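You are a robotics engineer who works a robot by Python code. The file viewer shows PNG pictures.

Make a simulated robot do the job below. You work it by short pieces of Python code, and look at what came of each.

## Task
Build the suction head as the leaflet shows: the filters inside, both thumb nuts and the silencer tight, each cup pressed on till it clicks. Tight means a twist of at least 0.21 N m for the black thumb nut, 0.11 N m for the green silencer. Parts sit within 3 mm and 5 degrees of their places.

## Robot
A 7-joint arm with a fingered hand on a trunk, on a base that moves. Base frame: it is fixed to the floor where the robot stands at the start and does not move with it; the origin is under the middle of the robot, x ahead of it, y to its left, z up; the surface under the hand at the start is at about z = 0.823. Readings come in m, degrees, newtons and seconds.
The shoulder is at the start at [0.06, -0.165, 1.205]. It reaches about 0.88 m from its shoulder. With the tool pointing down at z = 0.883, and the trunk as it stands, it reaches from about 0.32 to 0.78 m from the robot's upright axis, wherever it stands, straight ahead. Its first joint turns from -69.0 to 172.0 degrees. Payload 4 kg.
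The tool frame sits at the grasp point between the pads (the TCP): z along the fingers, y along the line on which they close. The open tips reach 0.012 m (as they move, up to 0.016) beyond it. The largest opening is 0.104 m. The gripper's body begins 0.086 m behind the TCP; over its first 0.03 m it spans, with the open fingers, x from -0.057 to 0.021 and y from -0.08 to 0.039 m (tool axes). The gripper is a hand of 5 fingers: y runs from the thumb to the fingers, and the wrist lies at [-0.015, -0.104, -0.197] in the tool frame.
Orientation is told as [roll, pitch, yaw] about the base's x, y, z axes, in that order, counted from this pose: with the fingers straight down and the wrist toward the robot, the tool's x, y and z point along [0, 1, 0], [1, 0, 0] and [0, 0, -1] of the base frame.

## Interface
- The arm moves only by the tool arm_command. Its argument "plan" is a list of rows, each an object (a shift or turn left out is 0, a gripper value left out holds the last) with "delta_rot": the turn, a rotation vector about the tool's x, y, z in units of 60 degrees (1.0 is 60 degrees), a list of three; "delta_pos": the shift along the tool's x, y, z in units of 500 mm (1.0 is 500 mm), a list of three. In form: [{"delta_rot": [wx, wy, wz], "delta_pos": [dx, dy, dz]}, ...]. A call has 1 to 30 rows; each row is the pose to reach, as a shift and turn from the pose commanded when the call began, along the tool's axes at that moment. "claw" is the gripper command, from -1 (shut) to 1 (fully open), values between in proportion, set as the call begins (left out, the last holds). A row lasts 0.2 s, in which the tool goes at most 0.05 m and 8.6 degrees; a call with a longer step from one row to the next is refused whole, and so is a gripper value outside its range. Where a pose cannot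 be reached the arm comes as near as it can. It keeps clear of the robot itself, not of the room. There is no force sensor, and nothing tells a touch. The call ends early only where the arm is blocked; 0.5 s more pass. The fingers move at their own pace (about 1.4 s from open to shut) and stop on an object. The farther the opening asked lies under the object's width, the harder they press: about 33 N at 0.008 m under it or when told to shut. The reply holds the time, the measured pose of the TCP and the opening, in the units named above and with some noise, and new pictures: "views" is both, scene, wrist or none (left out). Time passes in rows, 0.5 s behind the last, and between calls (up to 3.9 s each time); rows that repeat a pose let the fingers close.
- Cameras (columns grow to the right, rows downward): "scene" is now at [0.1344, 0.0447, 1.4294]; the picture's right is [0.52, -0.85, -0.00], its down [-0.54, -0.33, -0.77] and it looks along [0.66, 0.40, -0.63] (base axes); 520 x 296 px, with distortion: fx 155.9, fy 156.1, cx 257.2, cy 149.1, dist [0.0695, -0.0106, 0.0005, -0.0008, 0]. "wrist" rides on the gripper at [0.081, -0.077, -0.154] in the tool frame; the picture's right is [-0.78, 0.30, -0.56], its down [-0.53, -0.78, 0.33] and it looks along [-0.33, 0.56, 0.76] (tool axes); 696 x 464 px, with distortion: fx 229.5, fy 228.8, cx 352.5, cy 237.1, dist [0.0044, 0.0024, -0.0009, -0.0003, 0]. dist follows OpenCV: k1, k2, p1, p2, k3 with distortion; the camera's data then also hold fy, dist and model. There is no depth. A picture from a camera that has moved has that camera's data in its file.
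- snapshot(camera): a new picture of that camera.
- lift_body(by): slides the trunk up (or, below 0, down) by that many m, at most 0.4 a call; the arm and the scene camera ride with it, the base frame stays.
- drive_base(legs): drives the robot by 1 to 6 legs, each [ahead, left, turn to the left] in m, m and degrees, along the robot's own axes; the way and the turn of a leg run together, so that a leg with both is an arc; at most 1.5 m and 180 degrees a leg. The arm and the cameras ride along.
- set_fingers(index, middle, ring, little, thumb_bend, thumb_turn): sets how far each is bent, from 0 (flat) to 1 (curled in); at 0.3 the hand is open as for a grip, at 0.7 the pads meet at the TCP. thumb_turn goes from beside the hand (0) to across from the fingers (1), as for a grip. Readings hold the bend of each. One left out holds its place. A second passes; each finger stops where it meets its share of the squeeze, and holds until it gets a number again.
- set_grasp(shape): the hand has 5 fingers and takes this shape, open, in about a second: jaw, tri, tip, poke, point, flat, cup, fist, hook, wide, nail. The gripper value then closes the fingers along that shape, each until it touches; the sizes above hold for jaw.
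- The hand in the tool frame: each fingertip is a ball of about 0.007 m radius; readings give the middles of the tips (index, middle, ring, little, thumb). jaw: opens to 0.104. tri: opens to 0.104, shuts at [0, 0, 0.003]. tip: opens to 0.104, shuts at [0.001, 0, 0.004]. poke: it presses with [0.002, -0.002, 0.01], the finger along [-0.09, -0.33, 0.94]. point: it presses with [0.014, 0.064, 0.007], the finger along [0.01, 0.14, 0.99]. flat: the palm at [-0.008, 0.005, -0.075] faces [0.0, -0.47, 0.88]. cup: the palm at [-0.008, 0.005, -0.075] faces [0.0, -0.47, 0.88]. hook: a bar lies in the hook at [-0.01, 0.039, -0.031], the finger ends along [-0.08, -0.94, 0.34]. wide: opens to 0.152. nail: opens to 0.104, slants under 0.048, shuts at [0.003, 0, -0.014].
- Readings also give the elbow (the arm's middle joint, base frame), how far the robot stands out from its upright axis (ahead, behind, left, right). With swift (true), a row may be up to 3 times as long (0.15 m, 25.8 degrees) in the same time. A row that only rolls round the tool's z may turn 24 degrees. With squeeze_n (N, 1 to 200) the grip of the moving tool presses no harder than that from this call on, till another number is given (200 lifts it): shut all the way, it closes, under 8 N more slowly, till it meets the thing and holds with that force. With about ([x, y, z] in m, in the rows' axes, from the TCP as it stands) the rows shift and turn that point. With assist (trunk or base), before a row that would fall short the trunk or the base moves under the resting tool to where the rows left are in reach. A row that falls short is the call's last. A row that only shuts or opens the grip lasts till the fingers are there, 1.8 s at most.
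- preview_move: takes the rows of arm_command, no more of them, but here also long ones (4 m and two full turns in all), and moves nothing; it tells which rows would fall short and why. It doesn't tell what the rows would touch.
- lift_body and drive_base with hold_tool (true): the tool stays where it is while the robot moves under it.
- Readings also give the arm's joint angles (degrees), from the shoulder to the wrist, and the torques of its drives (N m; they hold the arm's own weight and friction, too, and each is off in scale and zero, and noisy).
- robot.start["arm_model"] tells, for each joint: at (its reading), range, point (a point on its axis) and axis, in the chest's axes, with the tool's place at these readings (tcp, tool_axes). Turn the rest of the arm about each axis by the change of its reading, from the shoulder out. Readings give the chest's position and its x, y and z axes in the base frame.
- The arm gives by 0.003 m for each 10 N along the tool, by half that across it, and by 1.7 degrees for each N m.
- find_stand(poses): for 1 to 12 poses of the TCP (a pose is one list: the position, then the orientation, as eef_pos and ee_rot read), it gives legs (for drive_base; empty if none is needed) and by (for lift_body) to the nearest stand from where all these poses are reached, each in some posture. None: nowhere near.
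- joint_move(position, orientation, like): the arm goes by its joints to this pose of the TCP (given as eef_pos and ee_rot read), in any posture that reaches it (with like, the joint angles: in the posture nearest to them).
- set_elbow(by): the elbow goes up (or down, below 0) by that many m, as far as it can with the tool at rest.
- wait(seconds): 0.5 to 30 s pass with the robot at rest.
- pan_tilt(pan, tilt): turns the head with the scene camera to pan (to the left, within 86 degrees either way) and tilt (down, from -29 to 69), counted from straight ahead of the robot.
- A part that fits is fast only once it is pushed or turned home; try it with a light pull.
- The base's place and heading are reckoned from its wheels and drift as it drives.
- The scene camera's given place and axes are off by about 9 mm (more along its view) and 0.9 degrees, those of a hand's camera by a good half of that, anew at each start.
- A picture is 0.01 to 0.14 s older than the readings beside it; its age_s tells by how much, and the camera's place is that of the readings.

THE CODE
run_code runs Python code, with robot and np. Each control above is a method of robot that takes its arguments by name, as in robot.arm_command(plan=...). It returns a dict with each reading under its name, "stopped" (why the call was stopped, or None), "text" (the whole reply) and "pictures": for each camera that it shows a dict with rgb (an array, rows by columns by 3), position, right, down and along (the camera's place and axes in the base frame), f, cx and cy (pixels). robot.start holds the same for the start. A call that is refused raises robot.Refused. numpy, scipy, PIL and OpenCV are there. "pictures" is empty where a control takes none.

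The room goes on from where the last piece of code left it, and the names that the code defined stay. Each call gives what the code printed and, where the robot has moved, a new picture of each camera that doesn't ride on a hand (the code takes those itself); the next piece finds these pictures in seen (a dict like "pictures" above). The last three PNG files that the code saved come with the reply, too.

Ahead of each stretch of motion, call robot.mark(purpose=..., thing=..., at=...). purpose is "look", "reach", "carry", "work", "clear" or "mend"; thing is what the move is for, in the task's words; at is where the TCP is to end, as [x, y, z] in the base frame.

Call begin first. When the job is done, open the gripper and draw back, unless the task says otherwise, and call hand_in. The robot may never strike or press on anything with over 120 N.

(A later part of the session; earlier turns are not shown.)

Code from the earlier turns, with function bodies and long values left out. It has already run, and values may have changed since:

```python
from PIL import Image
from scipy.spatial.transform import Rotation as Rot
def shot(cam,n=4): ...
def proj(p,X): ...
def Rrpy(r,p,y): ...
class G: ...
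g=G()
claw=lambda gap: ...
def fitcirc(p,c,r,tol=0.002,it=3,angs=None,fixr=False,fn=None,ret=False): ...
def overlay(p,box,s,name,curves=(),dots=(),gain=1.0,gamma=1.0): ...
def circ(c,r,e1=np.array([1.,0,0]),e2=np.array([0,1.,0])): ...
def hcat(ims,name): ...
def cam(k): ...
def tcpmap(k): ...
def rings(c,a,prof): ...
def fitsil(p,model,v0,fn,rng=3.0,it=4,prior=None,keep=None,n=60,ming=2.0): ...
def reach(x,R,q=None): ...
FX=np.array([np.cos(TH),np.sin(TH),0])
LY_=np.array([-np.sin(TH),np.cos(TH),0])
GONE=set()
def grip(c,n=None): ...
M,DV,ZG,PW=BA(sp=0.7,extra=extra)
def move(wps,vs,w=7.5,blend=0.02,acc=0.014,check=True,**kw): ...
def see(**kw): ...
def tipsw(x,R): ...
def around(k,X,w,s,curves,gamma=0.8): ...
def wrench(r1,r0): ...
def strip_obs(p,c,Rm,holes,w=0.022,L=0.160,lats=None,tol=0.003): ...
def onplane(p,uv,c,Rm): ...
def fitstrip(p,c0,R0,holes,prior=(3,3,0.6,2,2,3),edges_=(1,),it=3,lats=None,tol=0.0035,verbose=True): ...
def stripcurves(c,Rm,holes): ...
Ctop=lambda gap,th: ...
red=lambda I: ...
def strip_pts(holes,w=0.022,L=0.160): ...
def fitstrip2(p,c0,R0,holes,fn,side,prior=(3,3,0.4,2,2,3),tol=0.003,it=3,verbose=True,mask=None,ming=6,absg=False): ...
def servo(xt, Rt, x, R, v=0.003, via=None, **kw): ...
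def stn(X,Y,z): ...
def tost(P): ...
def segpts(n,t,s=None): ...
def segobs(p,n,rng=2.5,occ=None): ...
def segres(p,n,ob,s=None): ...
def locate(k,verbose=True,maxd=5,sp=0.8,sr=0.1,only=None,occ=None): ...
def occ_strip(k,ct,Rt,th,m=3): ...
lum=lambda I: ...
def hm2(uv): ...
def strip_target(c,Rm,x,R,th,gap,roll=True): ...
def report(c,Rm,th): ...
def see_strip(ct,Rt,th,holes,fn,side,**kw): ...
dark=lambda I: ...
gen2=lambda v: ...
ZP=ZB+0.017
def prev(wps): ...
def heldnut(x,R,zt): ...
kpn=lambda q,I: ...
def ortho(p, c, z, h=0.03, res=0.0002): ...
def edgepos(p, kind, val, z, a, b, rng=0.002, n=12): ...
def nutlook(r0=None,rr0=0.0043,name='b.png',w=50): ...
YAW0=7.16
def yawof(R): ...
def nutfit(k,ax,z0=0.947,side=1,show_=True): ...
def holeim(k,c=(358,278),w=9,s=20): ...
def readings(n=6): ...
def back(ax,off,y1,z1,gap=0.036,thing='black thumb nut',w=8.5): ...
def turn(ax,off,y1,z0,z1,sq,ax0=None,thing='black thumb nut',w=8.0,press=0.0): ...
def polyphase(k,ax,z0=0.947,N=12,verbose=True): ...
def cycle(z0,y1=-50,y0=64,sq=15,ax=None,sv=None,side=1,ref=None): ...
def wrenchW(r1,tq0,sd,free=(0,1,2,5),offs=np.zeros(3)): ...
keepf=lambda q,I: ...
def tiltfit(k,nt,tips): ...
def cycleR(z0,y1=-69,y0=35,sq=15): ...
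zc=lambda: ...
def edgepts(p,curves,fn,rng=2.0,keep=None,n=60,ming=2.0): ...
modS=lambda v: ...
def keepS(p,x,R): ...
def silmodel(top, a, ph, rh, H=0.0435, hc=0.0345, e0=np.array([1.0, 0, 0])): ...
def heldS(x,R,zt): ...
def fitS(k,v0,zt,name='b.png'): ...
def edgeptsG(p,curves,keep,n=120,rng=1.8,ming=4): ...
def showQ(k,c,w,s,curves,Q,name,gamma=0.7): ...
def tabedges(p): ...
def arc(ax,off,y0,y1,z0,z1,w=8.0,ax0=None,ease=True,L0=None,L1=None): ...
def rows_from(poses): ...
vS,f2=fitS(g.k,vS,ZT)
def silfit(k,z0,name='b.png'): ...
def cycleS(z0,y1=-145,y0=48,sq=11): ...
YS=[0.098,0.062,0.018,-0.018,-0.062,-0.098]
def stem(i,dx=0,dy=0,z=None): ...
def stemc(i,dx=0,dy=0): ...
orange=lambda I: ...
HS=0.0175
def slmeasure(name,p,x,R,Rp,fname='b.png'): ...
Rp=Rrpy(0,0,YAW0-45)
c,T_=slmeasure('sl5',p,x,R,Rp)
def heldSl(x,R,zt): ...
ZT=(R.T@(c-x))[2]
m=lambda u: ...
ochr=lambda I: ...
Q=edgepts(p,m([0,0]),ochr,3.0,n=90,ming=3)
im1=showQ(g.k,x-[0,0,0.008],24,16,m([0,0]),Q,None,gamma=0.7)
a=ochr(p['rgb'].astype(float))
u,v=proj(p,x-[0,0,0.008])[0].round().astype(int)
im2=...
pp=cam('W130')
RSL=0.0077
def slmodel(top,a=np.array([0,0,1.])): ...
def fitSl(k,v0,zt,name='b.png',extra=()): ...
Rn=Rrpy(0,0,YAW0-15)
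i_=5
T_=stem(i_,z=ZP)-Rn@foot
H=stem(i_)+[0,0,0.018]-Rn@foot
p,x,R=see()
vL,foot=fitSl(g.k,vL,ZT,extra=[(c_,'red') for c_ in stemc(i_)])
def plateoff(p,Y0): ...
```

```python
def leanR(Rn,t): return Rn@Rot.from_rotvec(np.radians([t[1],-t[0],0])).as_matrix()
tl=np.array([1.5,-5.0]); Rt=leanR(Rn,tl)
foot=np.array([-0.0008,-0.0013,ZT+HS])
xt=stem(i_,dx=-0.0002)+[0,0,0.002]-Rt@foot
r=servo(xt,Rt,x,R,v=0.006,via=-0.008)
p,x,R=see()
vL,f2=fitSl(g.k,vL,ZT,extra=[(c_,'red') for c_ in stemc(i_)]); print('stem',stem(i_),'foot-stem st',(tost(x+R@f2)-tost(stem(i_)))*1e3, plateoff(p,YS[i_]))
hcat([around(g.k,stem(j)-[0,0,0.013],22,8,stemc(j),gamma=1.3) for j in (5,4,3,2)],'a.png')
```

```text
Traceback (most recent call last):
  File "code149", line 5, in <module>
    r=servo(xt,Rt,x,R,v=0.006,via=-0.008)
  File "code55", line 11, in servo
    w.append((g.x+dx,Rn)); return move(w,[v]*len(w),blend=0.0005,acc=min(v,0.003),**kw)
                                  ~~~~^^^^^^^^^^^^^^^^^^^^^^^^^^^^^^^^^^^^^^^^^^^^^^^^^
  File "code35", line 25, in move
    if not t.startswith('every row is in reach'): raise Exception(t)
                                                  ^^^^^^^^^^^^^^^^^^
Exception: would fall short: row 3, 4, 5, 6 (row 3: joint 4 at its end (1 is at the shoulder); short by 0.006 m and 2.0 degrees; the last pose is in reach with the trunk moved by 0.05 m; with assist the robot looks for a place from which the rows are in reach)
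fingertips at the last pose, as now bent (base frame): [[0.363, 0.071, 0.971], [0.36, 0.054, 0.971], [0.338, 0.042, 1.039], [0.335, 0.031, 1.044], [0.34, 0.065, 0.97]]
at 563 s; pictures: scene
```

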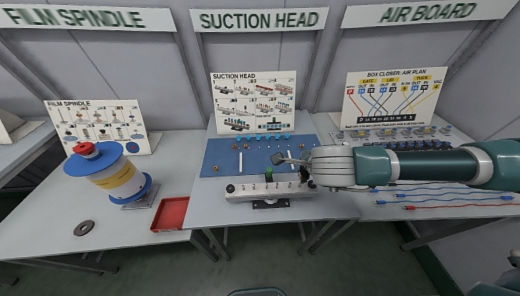

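```python
for i in (5,4,3,2,1,0):
    s=''
    for yw in (-45,-35,-25,-10,5,15,25,35):
        Rq=leanR(Rrpy(0,0,YAW0+yw),tl); o=reach(stem(i)+[0,0,0.018],Rq); s+=' %d:q4 %.0f q7 %.0f |'%(yw,o[0][3],o[0][6])
    print(i,s)
```

```text
5  -45:q4 138 q7 -46 | -35:q4 141 q7 -59 | -25:q4 143 q7 -72 | -10:q4 144 q7 -92 | 5:q4 144 q7 -110 | 15:q4 142 q7 -123 | 25:q4 140 q7 -137 | 35:q4 137 q7 -154 |
4  -45:q4 136 q7 -37 | -35:q4 139 q7 -49 | -25:q4 142 q7 -62 | -10:q4 144 q7 -84 | 5:q4 144 q7 -104 | 15:q4 143 q7 -116 | 25:q4 141 q7 -130 | 35:q4 139 q7 -145 |
3  -45:q4 133 q7 -30 | -35:q4 136 q7 -39 | -25:q4 139 q7 -51 | -10:q4 143 q7 -72 | 5:q4 144 q7 -94 | 15:q4 143 q7 -108 | 25:q4 142 q7 -121 | 35:q4 140 q7 -135 |
2  -45:q4 129 q7 -27 | -35:q4 133 q7 -35 | -25:q4 136 q7 -44 | -10:q4 140 q7 -63 | 5:q4 142 q7 -86 | 15:q4 142 q7 -100 | 25:q4 141 q7 -114 | 35:q4 140 q7 -127 |
1  -45:q4 124 q7 -25 | -35:q4 128 q7 -31 | -25:q4 131 q7 -39 | -10:q4 136 q7 -55 | 5:q4 139 q7 -76 | 15:q4 140 q7 -91 | 25:q4 139 q7 -105 | 35:q4 138 q7 -119 |
0  -45:q4 119 q7 -25 | -35:q4 123 q7 -30 | -25:q4 127 q7 -37 | -10:q4 132 q7 -51 | 5:q4 135 q7 -69 | 15:q4 137 q7 -84 | 25:q4 137 q7 -98 | 35:q4 136 q7 -112 |
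at 563 s; pictures: none, as the robot has not moved
```

```python
Rn=Rrpy(0,0,YAW0-38); Rt=leanR(Rn,tl)
xt=stem(i_,dx=-0.0002)+[0,0,0.003]-Rt@foot
r=servo(xt,Rt,x,R,v=0.006,via=-0.009)
p,x,R=see()
vL,f2=fitSl(g.k,vL,ZT,extra=[(c_,'red') for c_ in stemc(i_)]); print('stem',stem(i_),'foot-stem st',(tost(x+R@f2)-tost(stem(i_)))*1e3, plateoff(p,YS[i_]))
hcat([around(g.k,stem(j)-[0,0,0.013],22,8,stemc(j),gamma=1.3) for j in (5,4,3,2)],'a.png')
```

```text
t 564.5 pos [0.3534 0.0646 0.9747] rot [-1.5, -5.3, -30.7] err mm [-0.2  0.7 -0.2] gap 0.0078 q [105.4, 49.6, -118.2, 140.4, -128.3, 100.3, -50.7] tq [13.37, -0.94, 5.2, -1.15, -0.33, 0.51, 0.07] chest z 1.2109
W133 n 10 {'baseN': -0.1, 'baseL': 0.7, 'tabR': -0.3, 'matN': 0.2, 'matR': -0.0, 'tableN': -0.1} sd [0.38 0.35 0.36] TCP [0.3532 0.0642 0.9757] vs cmd [-0.5  0.3  0.9] rot [-0.28  0.2  -0.14]
sleeve [-1.33  0.3   2.2  -5.34] hole r 0.0043 0.1 29 foot in tool [-0.0007 -0.0013  0.0167] world [0.3528 0.0632 0.959 ]
stem [0.3521 0.0632 0.9552] foot-stem st [ 0.6789 -0.0641  3.8607] [-22.8, 21.37]
at 564 s; pictures: scene, b.png, a.png
```

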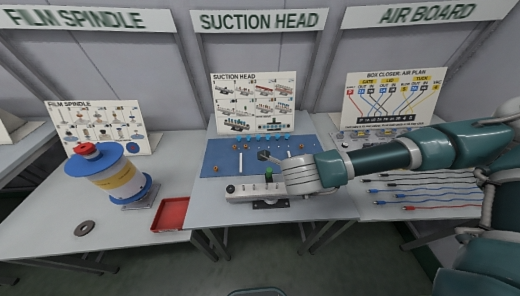

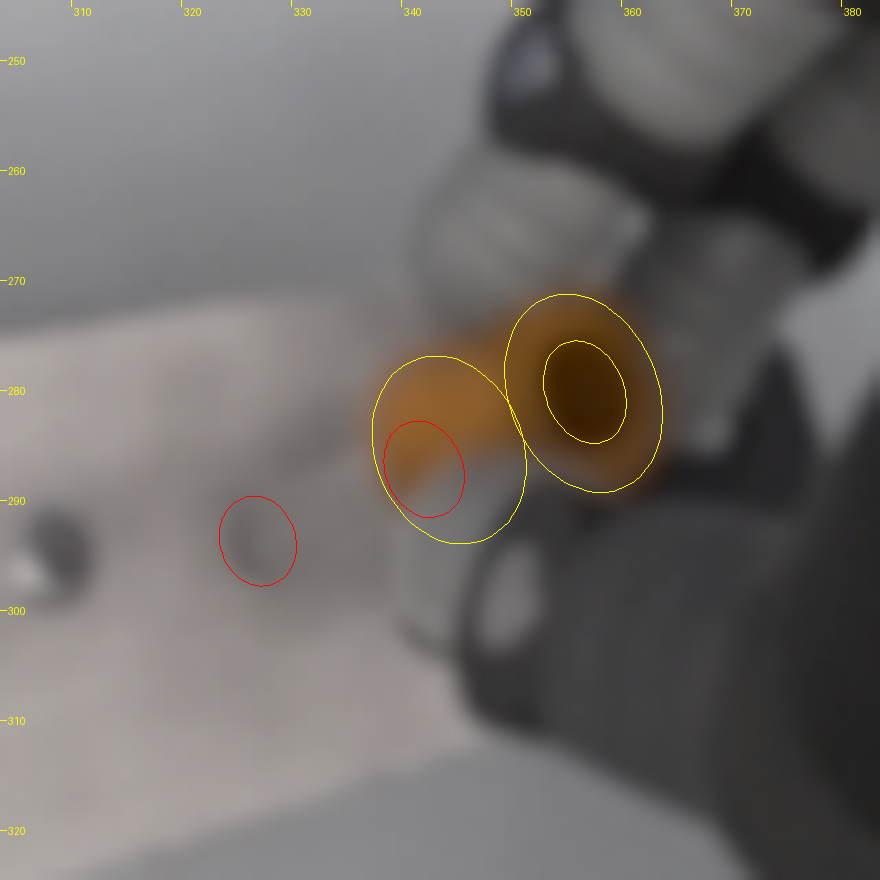

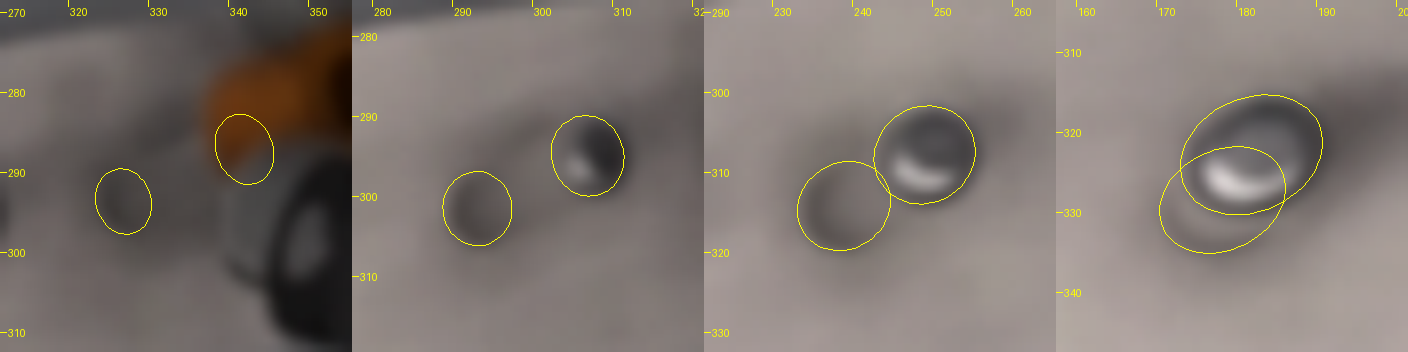

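```python
r0=g.r; z_a=x[2]-g.x[2]; d=-0.0008*FX
r=move([(g.x+d+[0,0,-0.002],g.R),(g.x+d+[0,0,-0.009],g.R)],[0.002,0.002],blend=0.0005,acc=0.002)
p,x,R=see()
v1,f2=fitSl(g.k,vL,ZT,extra=[(c_,'red') for c_ in stemc(i_)]); print('foot-stem st',(tost(x+R@f2)-tost(stem(i_)))*1e3,'dz',(x[2]-g.x[2]-z_a)*1e3,wrench(r,r0),r['fingertips'])
```

```text
t 566.1 pos [0.3531 0.0627 0.9654] rot [-1.6, -5.4, -30.7] err mm [ 0.3 -1.1 -0.5] gap 0.0058 q [104.0, 49.5, -119.2, 140.2, -130.2, 100.0, -50.0] tq [13.44, -0.73, 5.13, -0.03, -0.53, 0.4, 0.12] chest z 1.2109
W134 n 9 {'baseN': -0.0, 'baseL': 0.7, 'baseR': -0.1, 'tabR': -0.2, 'matN': 0.1, 'matR': -0.0, 'tableN': -0.1} sd [0.36 0.32 0.33] TCP [0.3522 0.0632 0.966 ] vs cmd [-0.6 -0.6  0.2] rot [-0.35  0.3  -0.13]
sleeve [ -1.55   2.37   7.06 -18.42] hole r 0.0044 0.1 26 foot in tool [ 0.0006 -0.0033  0.0167] world [0.3508 0.0642 0.9491]
foot-stem st [-1.182   1.1809 -6.0381] dz -0.6911808319562951 [ 3.56  2.19 -0.25 -0.5   0.82 -0.59] [[0.008, 0.0069, 0.0028], [-0.0089, 0.0082, 0.0023], [-0.0245, -0.0043, -0.0655], [-0.0371, -0.0064, -0.0695], [0.0005, -0.0096, 0.002]]
at 566 s; pictures: scene, b.png
```

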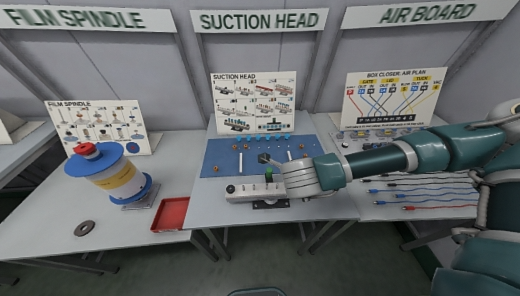

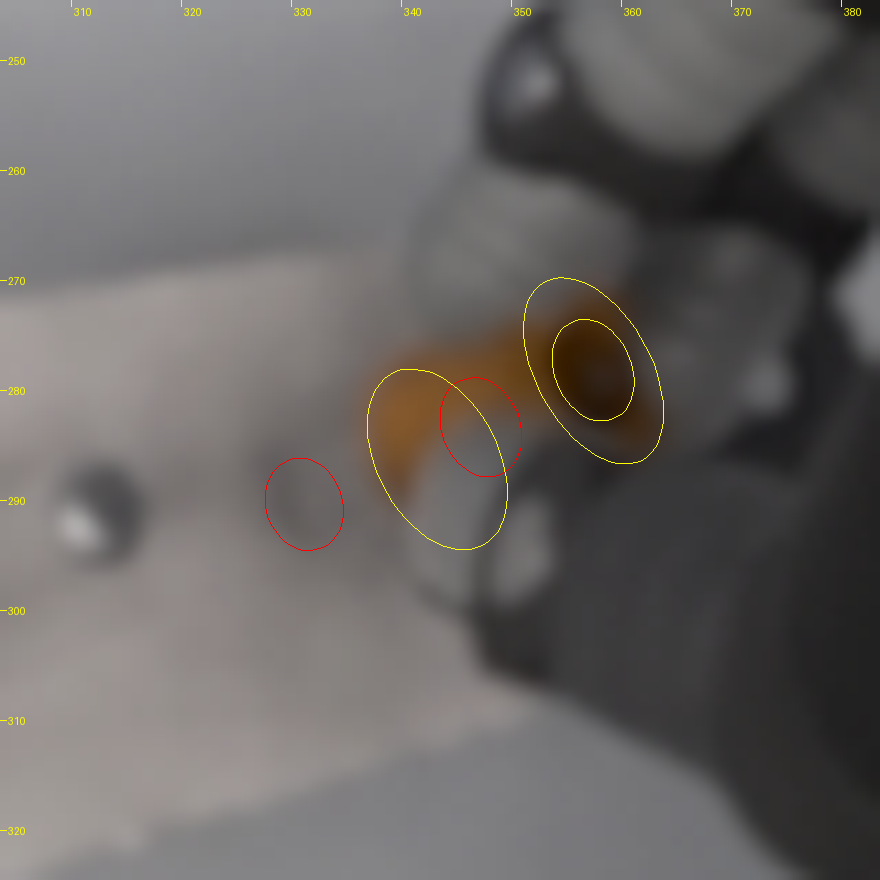

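```python
hcat([overlay(cam(k),(322,256,378,306),14,None,gamma=0.6) for k in ('W133','W134')],'a.png')
s=shot('scene'); Image.fromarray(s['rgb']).crop((270,150,340,205)).resize((980,770),Image.BICUBIC).save('b.png')
```

```text
at 566 s; pictures: a.png, b.png
```

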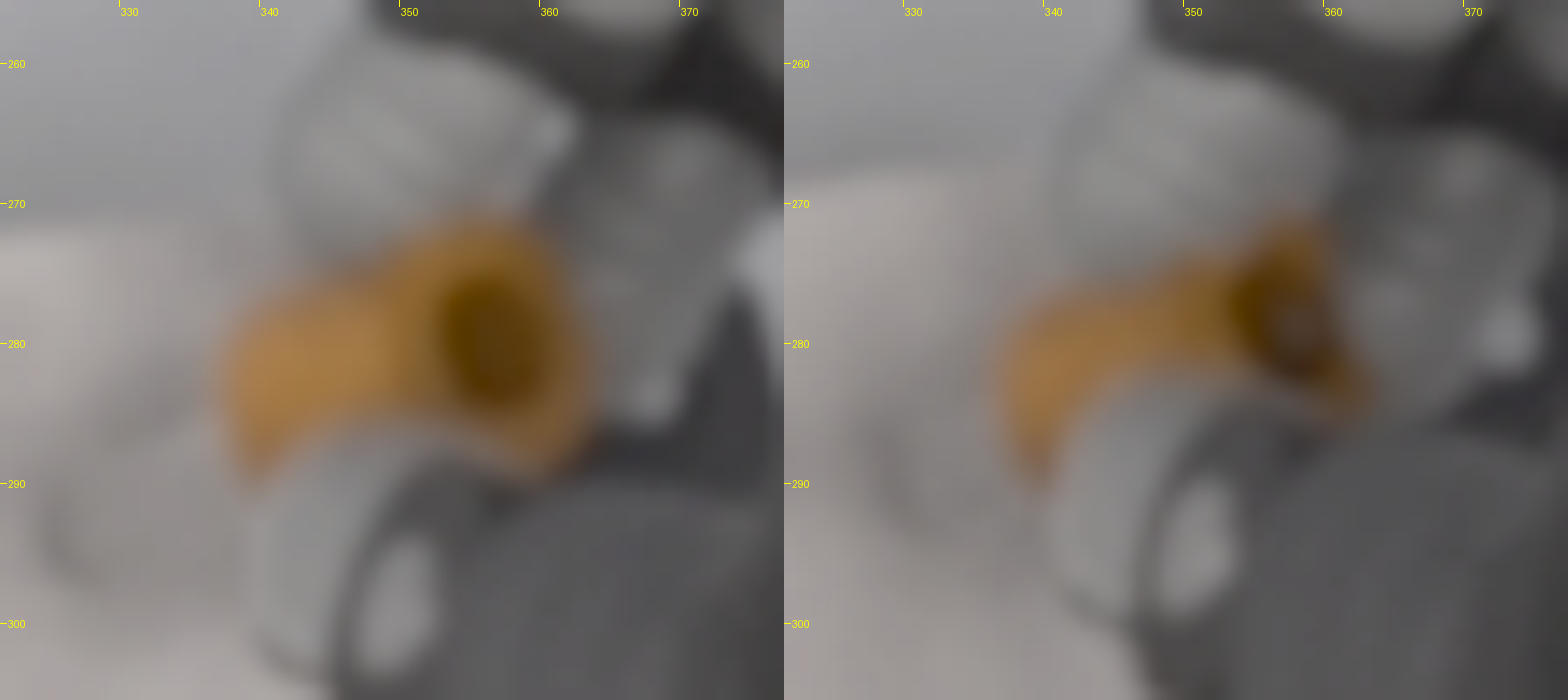

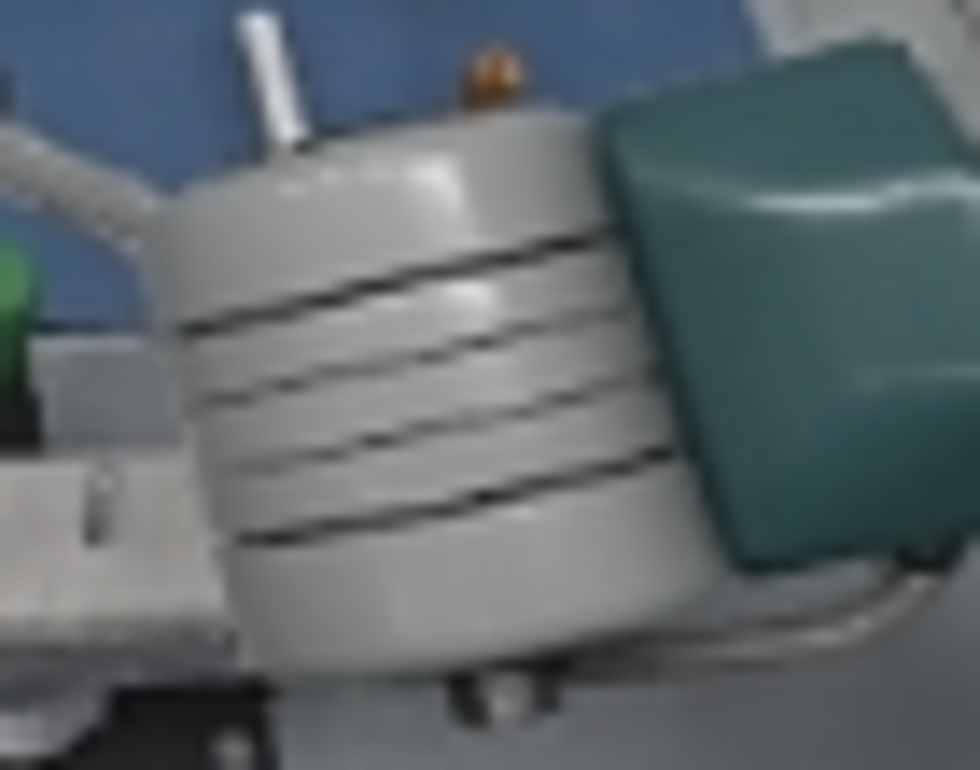

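```python
r1=g.r
r=move([(g.x+0.0005*FX+[0,0,-0.008],g.R)],[0.002],acc=0.002,squeeze_n=4)
p,x,R=see()
print('dz',(x[2]-g.x[2]-z_a)*1e3,wrench(r,r0),r['fingertips'])
cs=slmodel(np.r_[stem(i_)[:2],(x+R@np.array([-0.001,0,ZT]))[2]])
hcat([overlay(cam(g.k),(322,256,378,306),14,None,cs+[(c_,'red') for c_ in stemc(i_)],gamma=0.6),overlay(cam(g.k),(322,256,378,306),14,None,gamma=0.6)],'a.png')
```

```text
t 567.8 pos [0.3527 0.0643 0.9595] rot [-1.6, -5.4, -30.6] err mm [-0.6  0.4  1.6] gap 0.005 q [103.2, 49.1, -119.6, 139.8, -131.2, 99.7, -49.6] tq [12.5, 0.04, 4.14, -1.64, -0.48, 0.25, 0.11] chest z 1.2115
W135 n 10 {'baseN': 0.1, 'baseL': 0.2, 'baseR': 0.1, 'tabR': -0.3, 'matN': 0.2, 'matR': 0.0, 'tableN': -0.2} sd [0.33 0.29 0.32] TCP [0.3519 0.0638 0.9597] vs cmd [-1.5 -0.1  1.9] rot [-0.3   0.18 -0.07]
dz 1.0002932031402123 [-0.95  4.83  4.17 -0.83  0.36 -0.6 ] [[0.0091, 0.0059, 0.0042], [-0.0088, 0.0071, 0.003], [-0.025, -0.0056, -0.0633], [-0.0372, -0.0072, -0.0684], [0.0005, -0.0096, 0.002]]
at 568 s; pictures: scene, a.png
```

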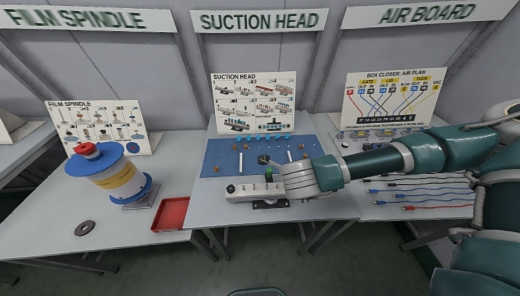

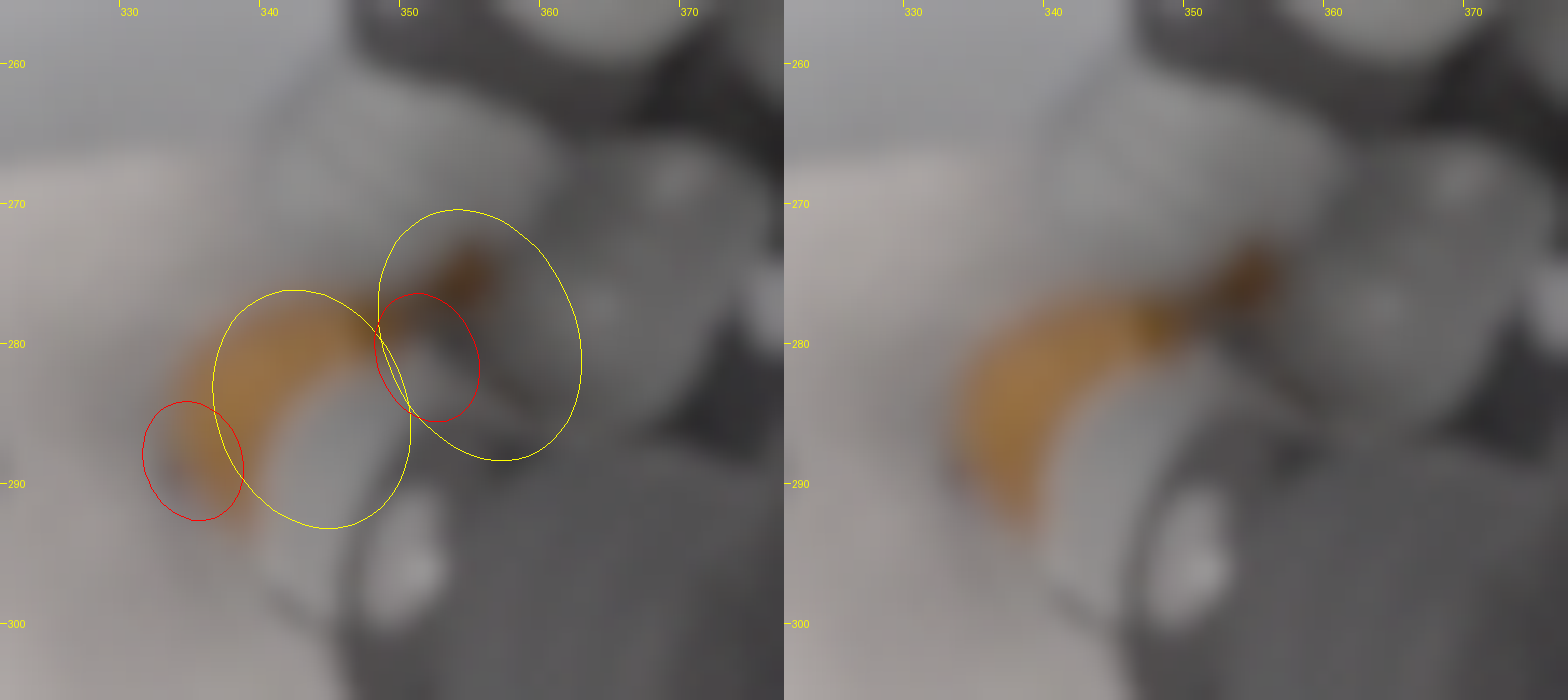

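```python
robot.mark(purpose='clear',thing='orange sleeve',at=g.x.round(4).tolist())
r=grip(claw(0.031),8)
p,x,R=see()
cs=slmodel(np.r_[stem(i_)[:2],ZP+HS])
hcat([overlay(cam(g.k),(312,256,378,316),12,None,cs+[(c_,'red') for c_ in stemc(i_)],gamma=0.6),overlay(cam(g.k),(312,256,378,316),12,None,gamma=0.6)],'a.png')
```

```text
grip t 568.8 gap 0.0304 tips [0.0093, 0.0225, 0.0039] [-0.0096, 0.0218, 0.0041] [0.0001, -0.0238, 0.0032] tq [13.4, -0.64, 5.15, -0.51, -0.41, 0.4, 0.06]
W136 n 10 {'baseN': -0.0, 'baseL': 0.3, 'tabR': -0.1, 'matN': 0.2, 'matR': -0.0, 'tableN': -0.2} sd [0.37 0.29 0.37] TCP [0.3524 0.0638 0.9583] vs cmd [-1.  -0.1  0.4] rot [-0.32  0.11 -0.12]
at 569 s; pictures: scene, a.png
```

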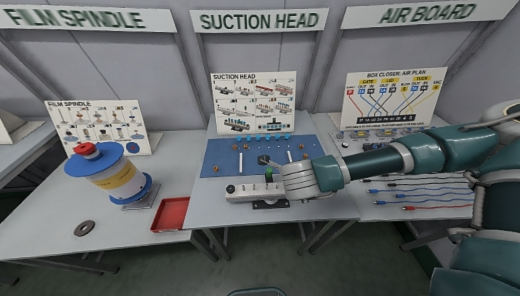

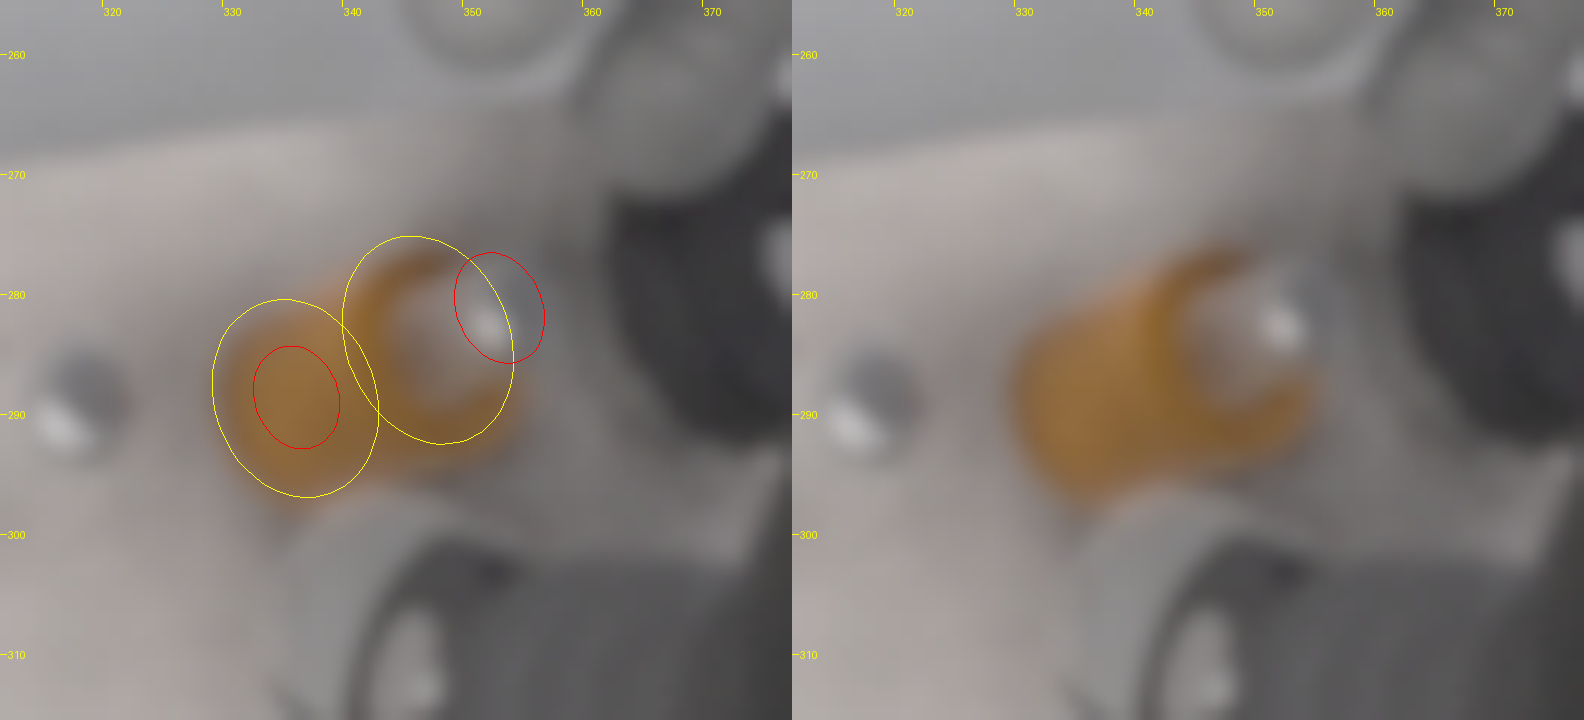

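```python
GO=np.array([-0.0006,0.0008,-0.0022])
def goto_pick(P0,yaw,thing,go,zs=0.975,hov=0.026,up=0.014,**kw):
    Rp=Rrpy(0,0,YAW0+yaw); T_=np.array(P0)-Rp@go
    robot.mark(purpose='reach',thing=thing,at=T_.round(4).tolist())
    a=g.x+[0,0,up]; b=np.r_[g.x[:2],max(zs,a[2]+0.008)]; d=T_[:2]-g.x[:2]; d/=np.linalg.norm(d)
    r=move([(a,g.R),(b+np.r_[d*0.004,0.004],g.R),(np.r_[T_[:2]-d*0.012,max(0.945,T_[2]+hov+0.035)],Rp),(T_+[0,0,hov],Rp)],[0.008,0.018,0.045,0.014],blend=[0.002,0.008,0.03],**kw)
    return Rp
def pick_sleeve(name,yaw,sq=5):
    Rp=goto_pick(PW[name],yaw,'orange sleeve',GO)
    p,x,R=see(); c,T_=slmeasure(name,p,x,R,Rp,fname='a.png')
    assert np.linalg.norm(c-PW[name])<0.002
    servo(T_,Rp,x,R,v=0.006); GONE.add(name); grip(-1,sq)
    p,x,R=see(); zt=(R.T@(c-x))[2]; print('top in tool',R.T@(c-x))
    v,foot=fitSl(g.k,[-0.5,0.5,0,0],zt); return zt,v,foot
ZT,vL,foot=pick_sleeve('sl4',-38)
```

```text
t 571.9 pos [ 0.5514 -0.      0.8995] rot [-0.1, 0.0, -30.9] err mm [-0.5 -0.5  1.4] gap 0.0302 q [97.7, 48.8, -120.4, 97.5, -128.6, 67.5, -77.9] tq [17.96, 0.06, 6.29, -1.65, -0.51, 0.08, 0.15] chest z 1.2102
W137 n 10 {'matN': 0.2, 'matR': 0.1} sd [0.34 0.31 0.2 ] TCP [0.5509 0.0014 0.8972] vs cmd [-1.   1.  -0.9] rot [-0.01  0.06  0.03]
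sl4 hole [ 0.5524 -0.0004  0.8743] 0.0039 outline [552.3  -0.6] 0.17 60 map [ 0.5523 -0.0005  0.8743]
t 573.5 pos [ 0.5514 -0.0008  0.8732] rot [-0.1, 0.0, -30.9] err mm [-1.6 -0.3  0.1] gap 0.0302 q [94.6, 47.9, -120.8, 95.4, -130.8, 65.5, -76.4] tq [17.68, 0.15, 6.74, -1.71, -0.51, -0.01, 0.12] chest z 1.2106
grip t 575.2 gap 0.0045 tips [0.0094, 0.0101, 0.0046] [-0.0095, 0.0099, 0.0039] [0.0001, -0.0118, 0.0032] tq [17.58, -0.03, 6.42, -1.32, -0.42, 0.07, 0.06]
W138 n 7 {'matN': 0.1, 'matR': -0.1} sd [0.33 0.28 0.22] TCP [0.5522 0.0002 0.8734] vs cmd [-0.8  0.7  0.4] rot [-0.06  0.12 -0.02]
top in tool [-0.0005  0.0005 -0.0009]
sleeve [-0.38  0.68  0.44 -4.2 ] hole r 0.0041 0.06 27 foot in tool [-0.0002 -0.0006  0.0166] world [0.5515 0.0002 0.8568]
at 575 s; pictures: scene, a.png, b.png
```

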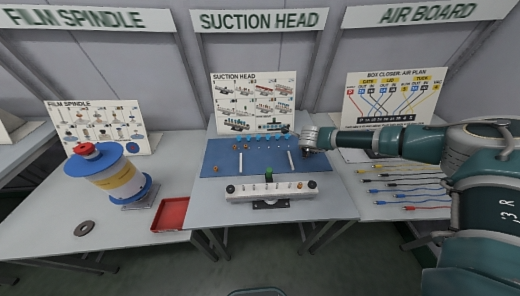

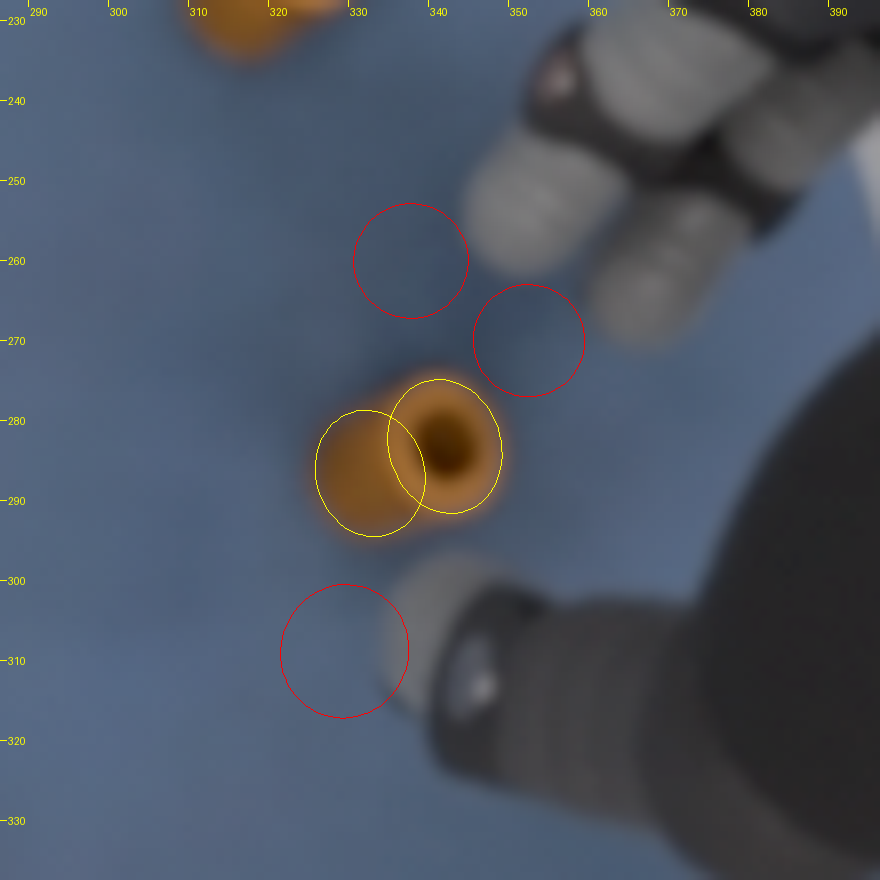

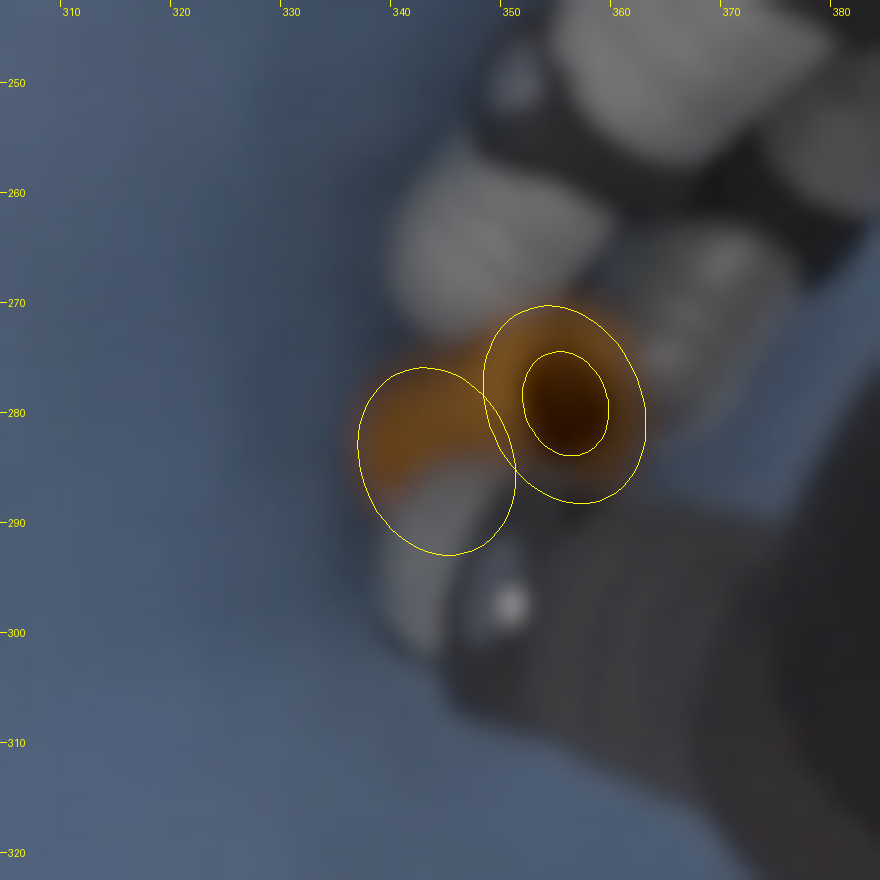

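```python
def carry_sleeve(i,yaw,v,foot,zt,gap=0.006):
    Rn=Rrpy(0,0,YAW0+yaw); Rt=leanR(Rn,v[2:]*0.85)
    T_=stem(i)-[0,0,0.009]-Rt@foot; H=stem(i,dx=-0.0002)+[0,0,gap]-Rt@foot
    robot.mark(purpose='carry',thing='orange sleeve',at=T_.round(4).tolist())
    move([(g.x+[0,0,0.012],g.R),(np.r_[g.x[:2],0.992],g.R),(np.r_[H[:2],0.997],Rt),(H,Rt)],[0.008,0.028,0.04,0.007],blend=[0.001,0.05,0.010])
    p,x,R=see(); v,f2=fitSl(g.k,v,zt,extra=[(c_,'red') for c_ in stemc(i)])
    e=(tost(x+R@f2)-tost(stem(i))); print('foot-stem st',(e*1e3).round(2),plateoff(p,YS[i]))
    js=[j for j in (i-2,i-1,i+1,i+2) if 0<=j<6]
    hcat([around(g.k,stem(j)-[0,0,0.008],22,8,stemc(j),gamma=1.3) for j in js],'a.png')
    return v,e,x
vL,e,x=carry_sleeve(4,-38,vL,foot,ZT)
```

```text
t 578.9 pos [0.3457 0.1    0.9776] rot [-0.4, -3.4, -30.9] err mm [-1.5  0.6 -0.2] gap 0.004 q [105.4, 42.7, -115.9, 139.0, -123.0, 100.5, -45.4] tq [14.48, -0.8, 5.1, -0.99, -0.33, 0.49, 0.04] chest z 1.2096
W139 n 11 {'baseN': -0.4, 'baseL': 1.3, 'tabR': 0.2, 'matN': -0.1, 'matR': 0.0, 'tableN': -0.4, 'bodyNb': 1.4} sd [0.47 0.39 0.44] TCP [0.347  0.1009 0.9774] vs cmd [-0.2  1.5 -0.4] rot [-0.    0.22 -0.06]
sleeve [ 0.01  0.21 -1.33 -1.91] hole r 0.0043 0.06 26 foot in tool [-0.0004 -0.0004  0.0166] world [0.3472 0.1002 0.9608]
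foot-stem st [-0.21  1.29  5.64] [-22.54, 21.99]
at 579 s; pictures: scene, b.png, a.png
```

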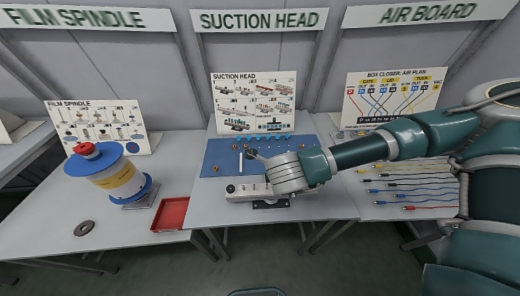

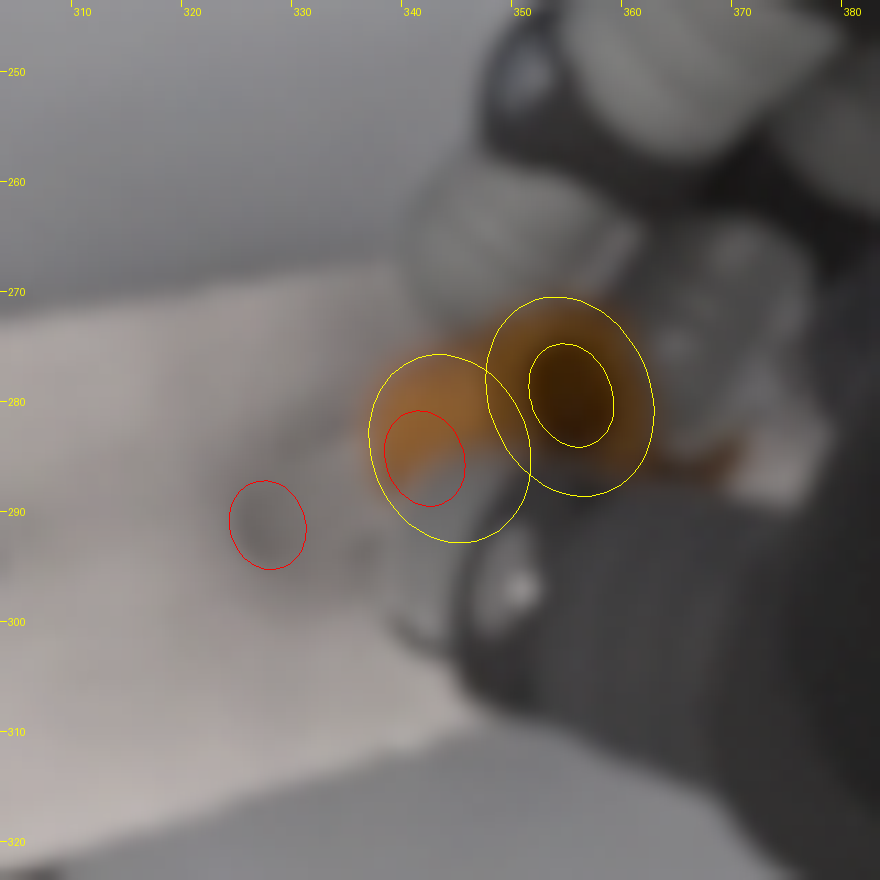

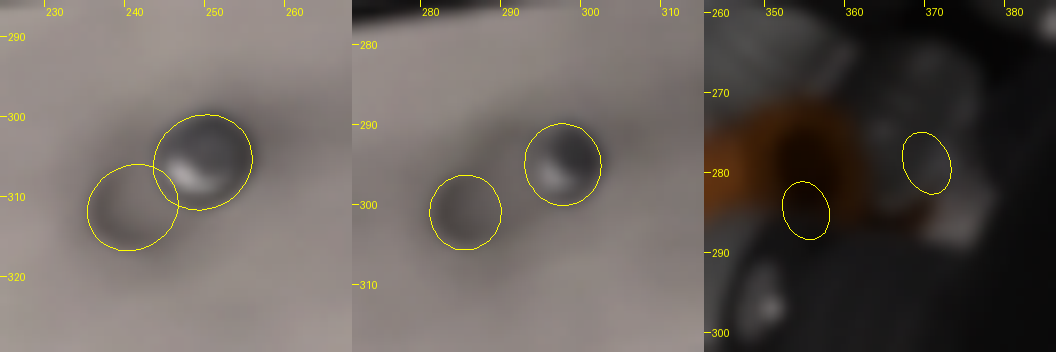

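```python
def insert_sleeve(i,e,v,zt,eng=0.009,adj=(0,0)):
    d=(-e[0]+adj[0])*FX+(-e[1]+adj[1])*LY_; r0=g.r; za=g.tx[2]-g.x[2]
    r=move([(g.x+d+[0,0,-(e[2]-0.002)],g.R),(g.x+d+[0,0,-(e[2]+eng)],g.R)],[0.003,0.0022],blend=0.0005,acc=0.002)
    p,x,R=see(); v1,f2=fitSl(g.k,v,zt,extra=[(c_,'red') for c_ in stemc(i)]); dz=(x[2]-g.x[2]-za)*1e3
    print('foot-stem st',((tost(x+R@f2)-tost(stem(i)))*1e3).round(1),'dz %.1f'%dz,wrench(r,r0),r['fingertips'][0],r['fingertips'][1],r['fingertips'][4]); return v1,dz
def release_sleeve(i,gap=0.031):
    robot.mark(purpose='clear',thing='orange sleeve',at=g.x.round(4).tolist())
    grip(claw(gap)); p,x,R=see()
    around(g.k,stem(i)-[0,0,0.012],36,12,slmodel(np.r_[stem(i)[:2],ZP+HS])+[(stemc(i)[1],'red')],gamma=0.7).save('a.png')
v1,dz=insert_sleeve(4,e,vL,ZT,adj=(0,-0.0002))
```

```text
t 580.9 pos [0.3476 0.0985 0.9635] rot [-0.4, -3.4, -30.9] err mm [-0.   0.5  0.3] gap 0.0051 q [103.6, 42.6, -117.3, 138.7, -125.5, 100.0, -44.6] tq [13.87, -0.77, 5.13, -0.47, -0.28, 0.4, 0.12] chest z 1.2096
W140 n 9 {'baseN': -0.1, 'tabR': 0.0, 'matN': 0.2, 'matR': -0.0, 'tableN': 0.1} sd [0.4  0.42 0.37] TCP [0.3466 0.0991 0.9641] vs cmd [-1.   1.1  1. ] rot [ 0.04  0.12 -0.07]
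sleeve [ -0.96   2.97   7.02 -20.8 ] hole r 0.0045 0.17 25 foot in tool [ 0.0012 -0.0034  0.0166] world [0.3452 0.1012 0.9473]
foot-stem st [-2.2  2.6 -7.8] dz 1.4 [ 1.81 -0.1   0.95 -0.19  0.34 -0.01] [0.0081, 0.0068, 0.0037] [-0.0095, 0.0073, 0.0044] [0.0012, -0.0081, 0.0021]
at 581 s; pictures: scene, b.png
```

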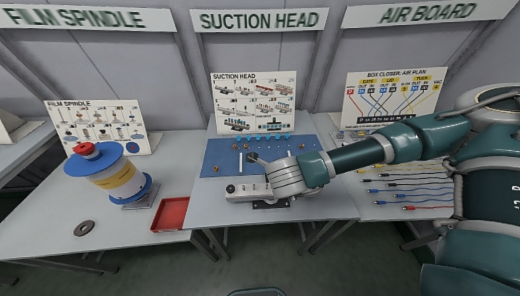

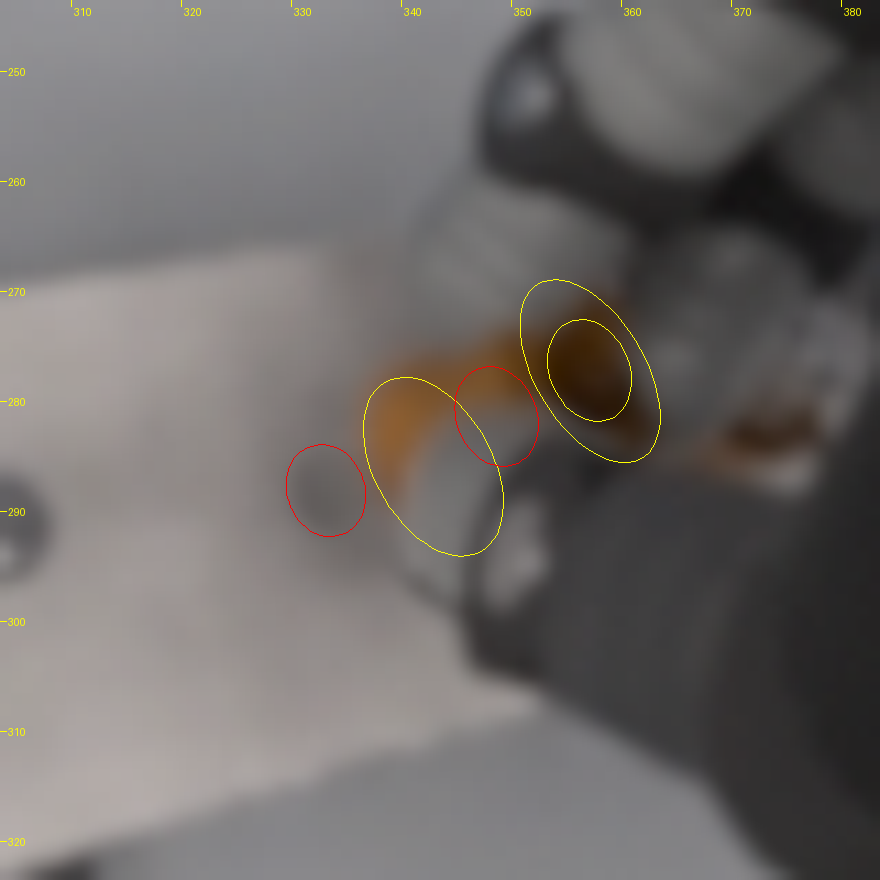

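```python
def seated(i):
    p=cam(g.k); x,R=tcpmap(g.k); tu=proj(p,tipsw(x,R)[4])[0]; b=proj(p,stem(i,z=ZP))[0]
    v,res,n=fitsil(p,lambda v:slmodel(np.r_[v*1e-3,ZP+HS]),stem(i)[:2]*1e3,orange,keep=lambda q,I:np.linalg.norm(q-tu)>12 and q[0]<b[0]+6,n=80)
    e=tost(np.r_[v*1e-3,0])[:2]-tost(stem(i))[:2]; print('seated offset',(e*1e3).round(1),round(res,2),n); return np.linalg.norm(e)<0.0015 and n>15
release_sleeve(4); ok=seated(4); Image.open('a.png').save('c.png')
print({k:(tost(PW[k])-tost(PW['sl3'])).round(3) for k in ('peg6','peg8','cup6')})
```

```text
grip t 582.5 gap 0.0307 tips [0.009, 0.0221, 0.0038] [-0.009, 0.022, 0.0043] [0.0002, -0.0231, 0.003] tq [14.05, 0.63, 5.3, -0.86, -0.33, 0.46, 0.07]
W141 n 9 {'baseN': -0.1, 'tabR': 0.0, 'matN': 0.2, 'matR': -0.0, 'tableN': 0.1} sd [0.39 0.42 0.36] TCP [0.3466 0.0993 0.9643] vs cmd [-1.   1.3  1.1] rot [ 0.05  0.13 -0.05]
seated offset [-0.3 -1.3] 0.15 39
{'peg6': array([ 0.012,  0.06 , -0.013]), 'peg8': array([ 0.012, -0.071, -0.013]), 'cup6': array([0.067, 0.059, 0.011])}
at 583 s; pictures: scene, a.png, c.png
```

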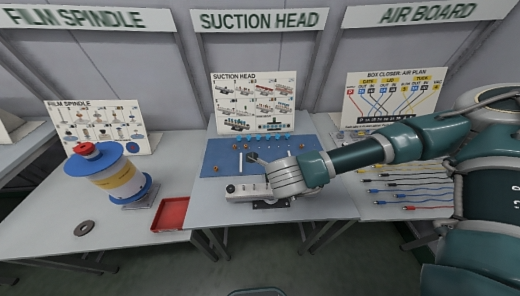

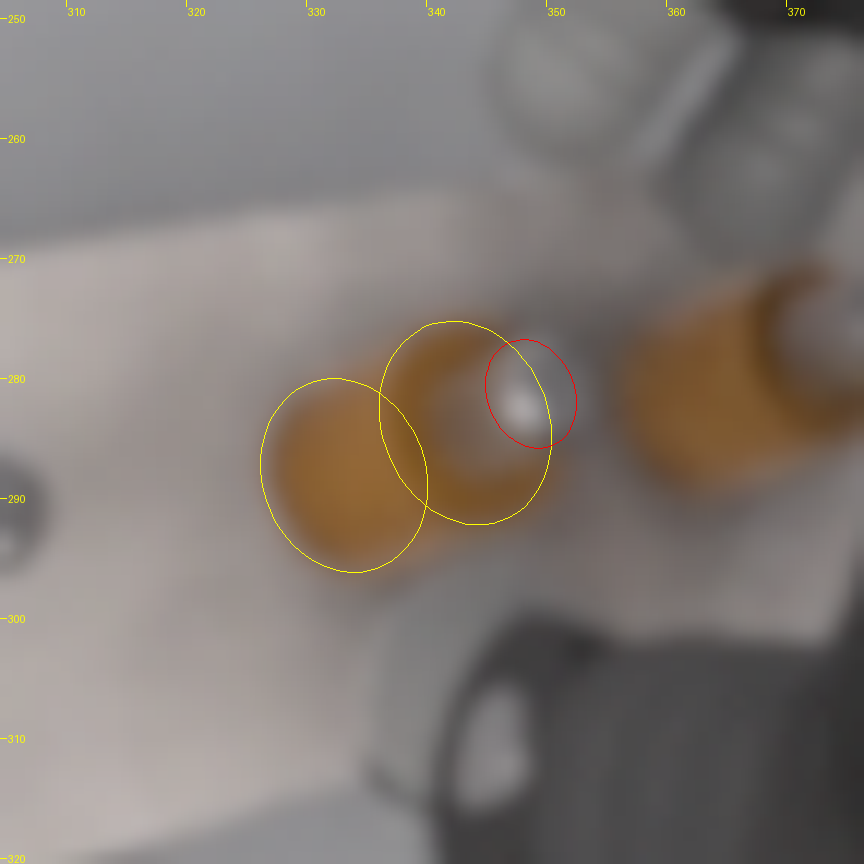

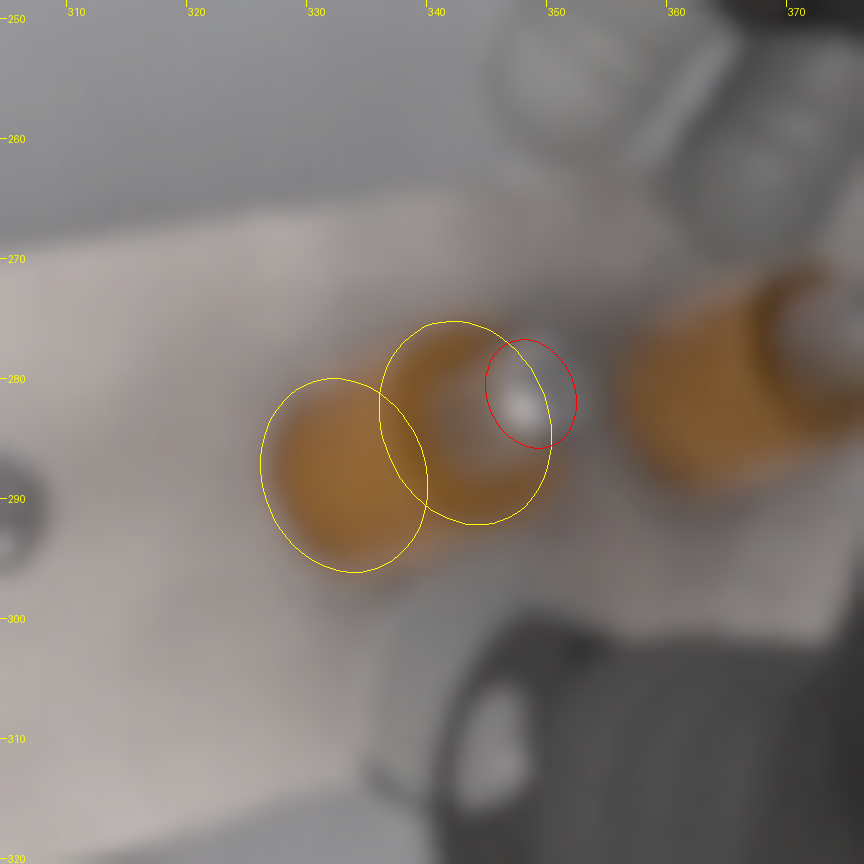

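```python
p=cam(g.k)
cv=[(c_,'red') for j in (2,3,4,5) for c_ in stemc(j)]+slmodel(np.r_[stem(4)[:2],ZP+HS])+slmodel(np.r_[stem(5)[:2],ZP+HS])
overlay(p,(230,250,390,330),10,'a.png',cv,gamma=0.9)
s=shot('scene'); Image.fromarray(s['rgb']).crop((220,160,330,215)).resize((1540,770),Image.BICUBIC).save('b.png')
```

```text
at 583 s; pictures: a.png, b.png
```

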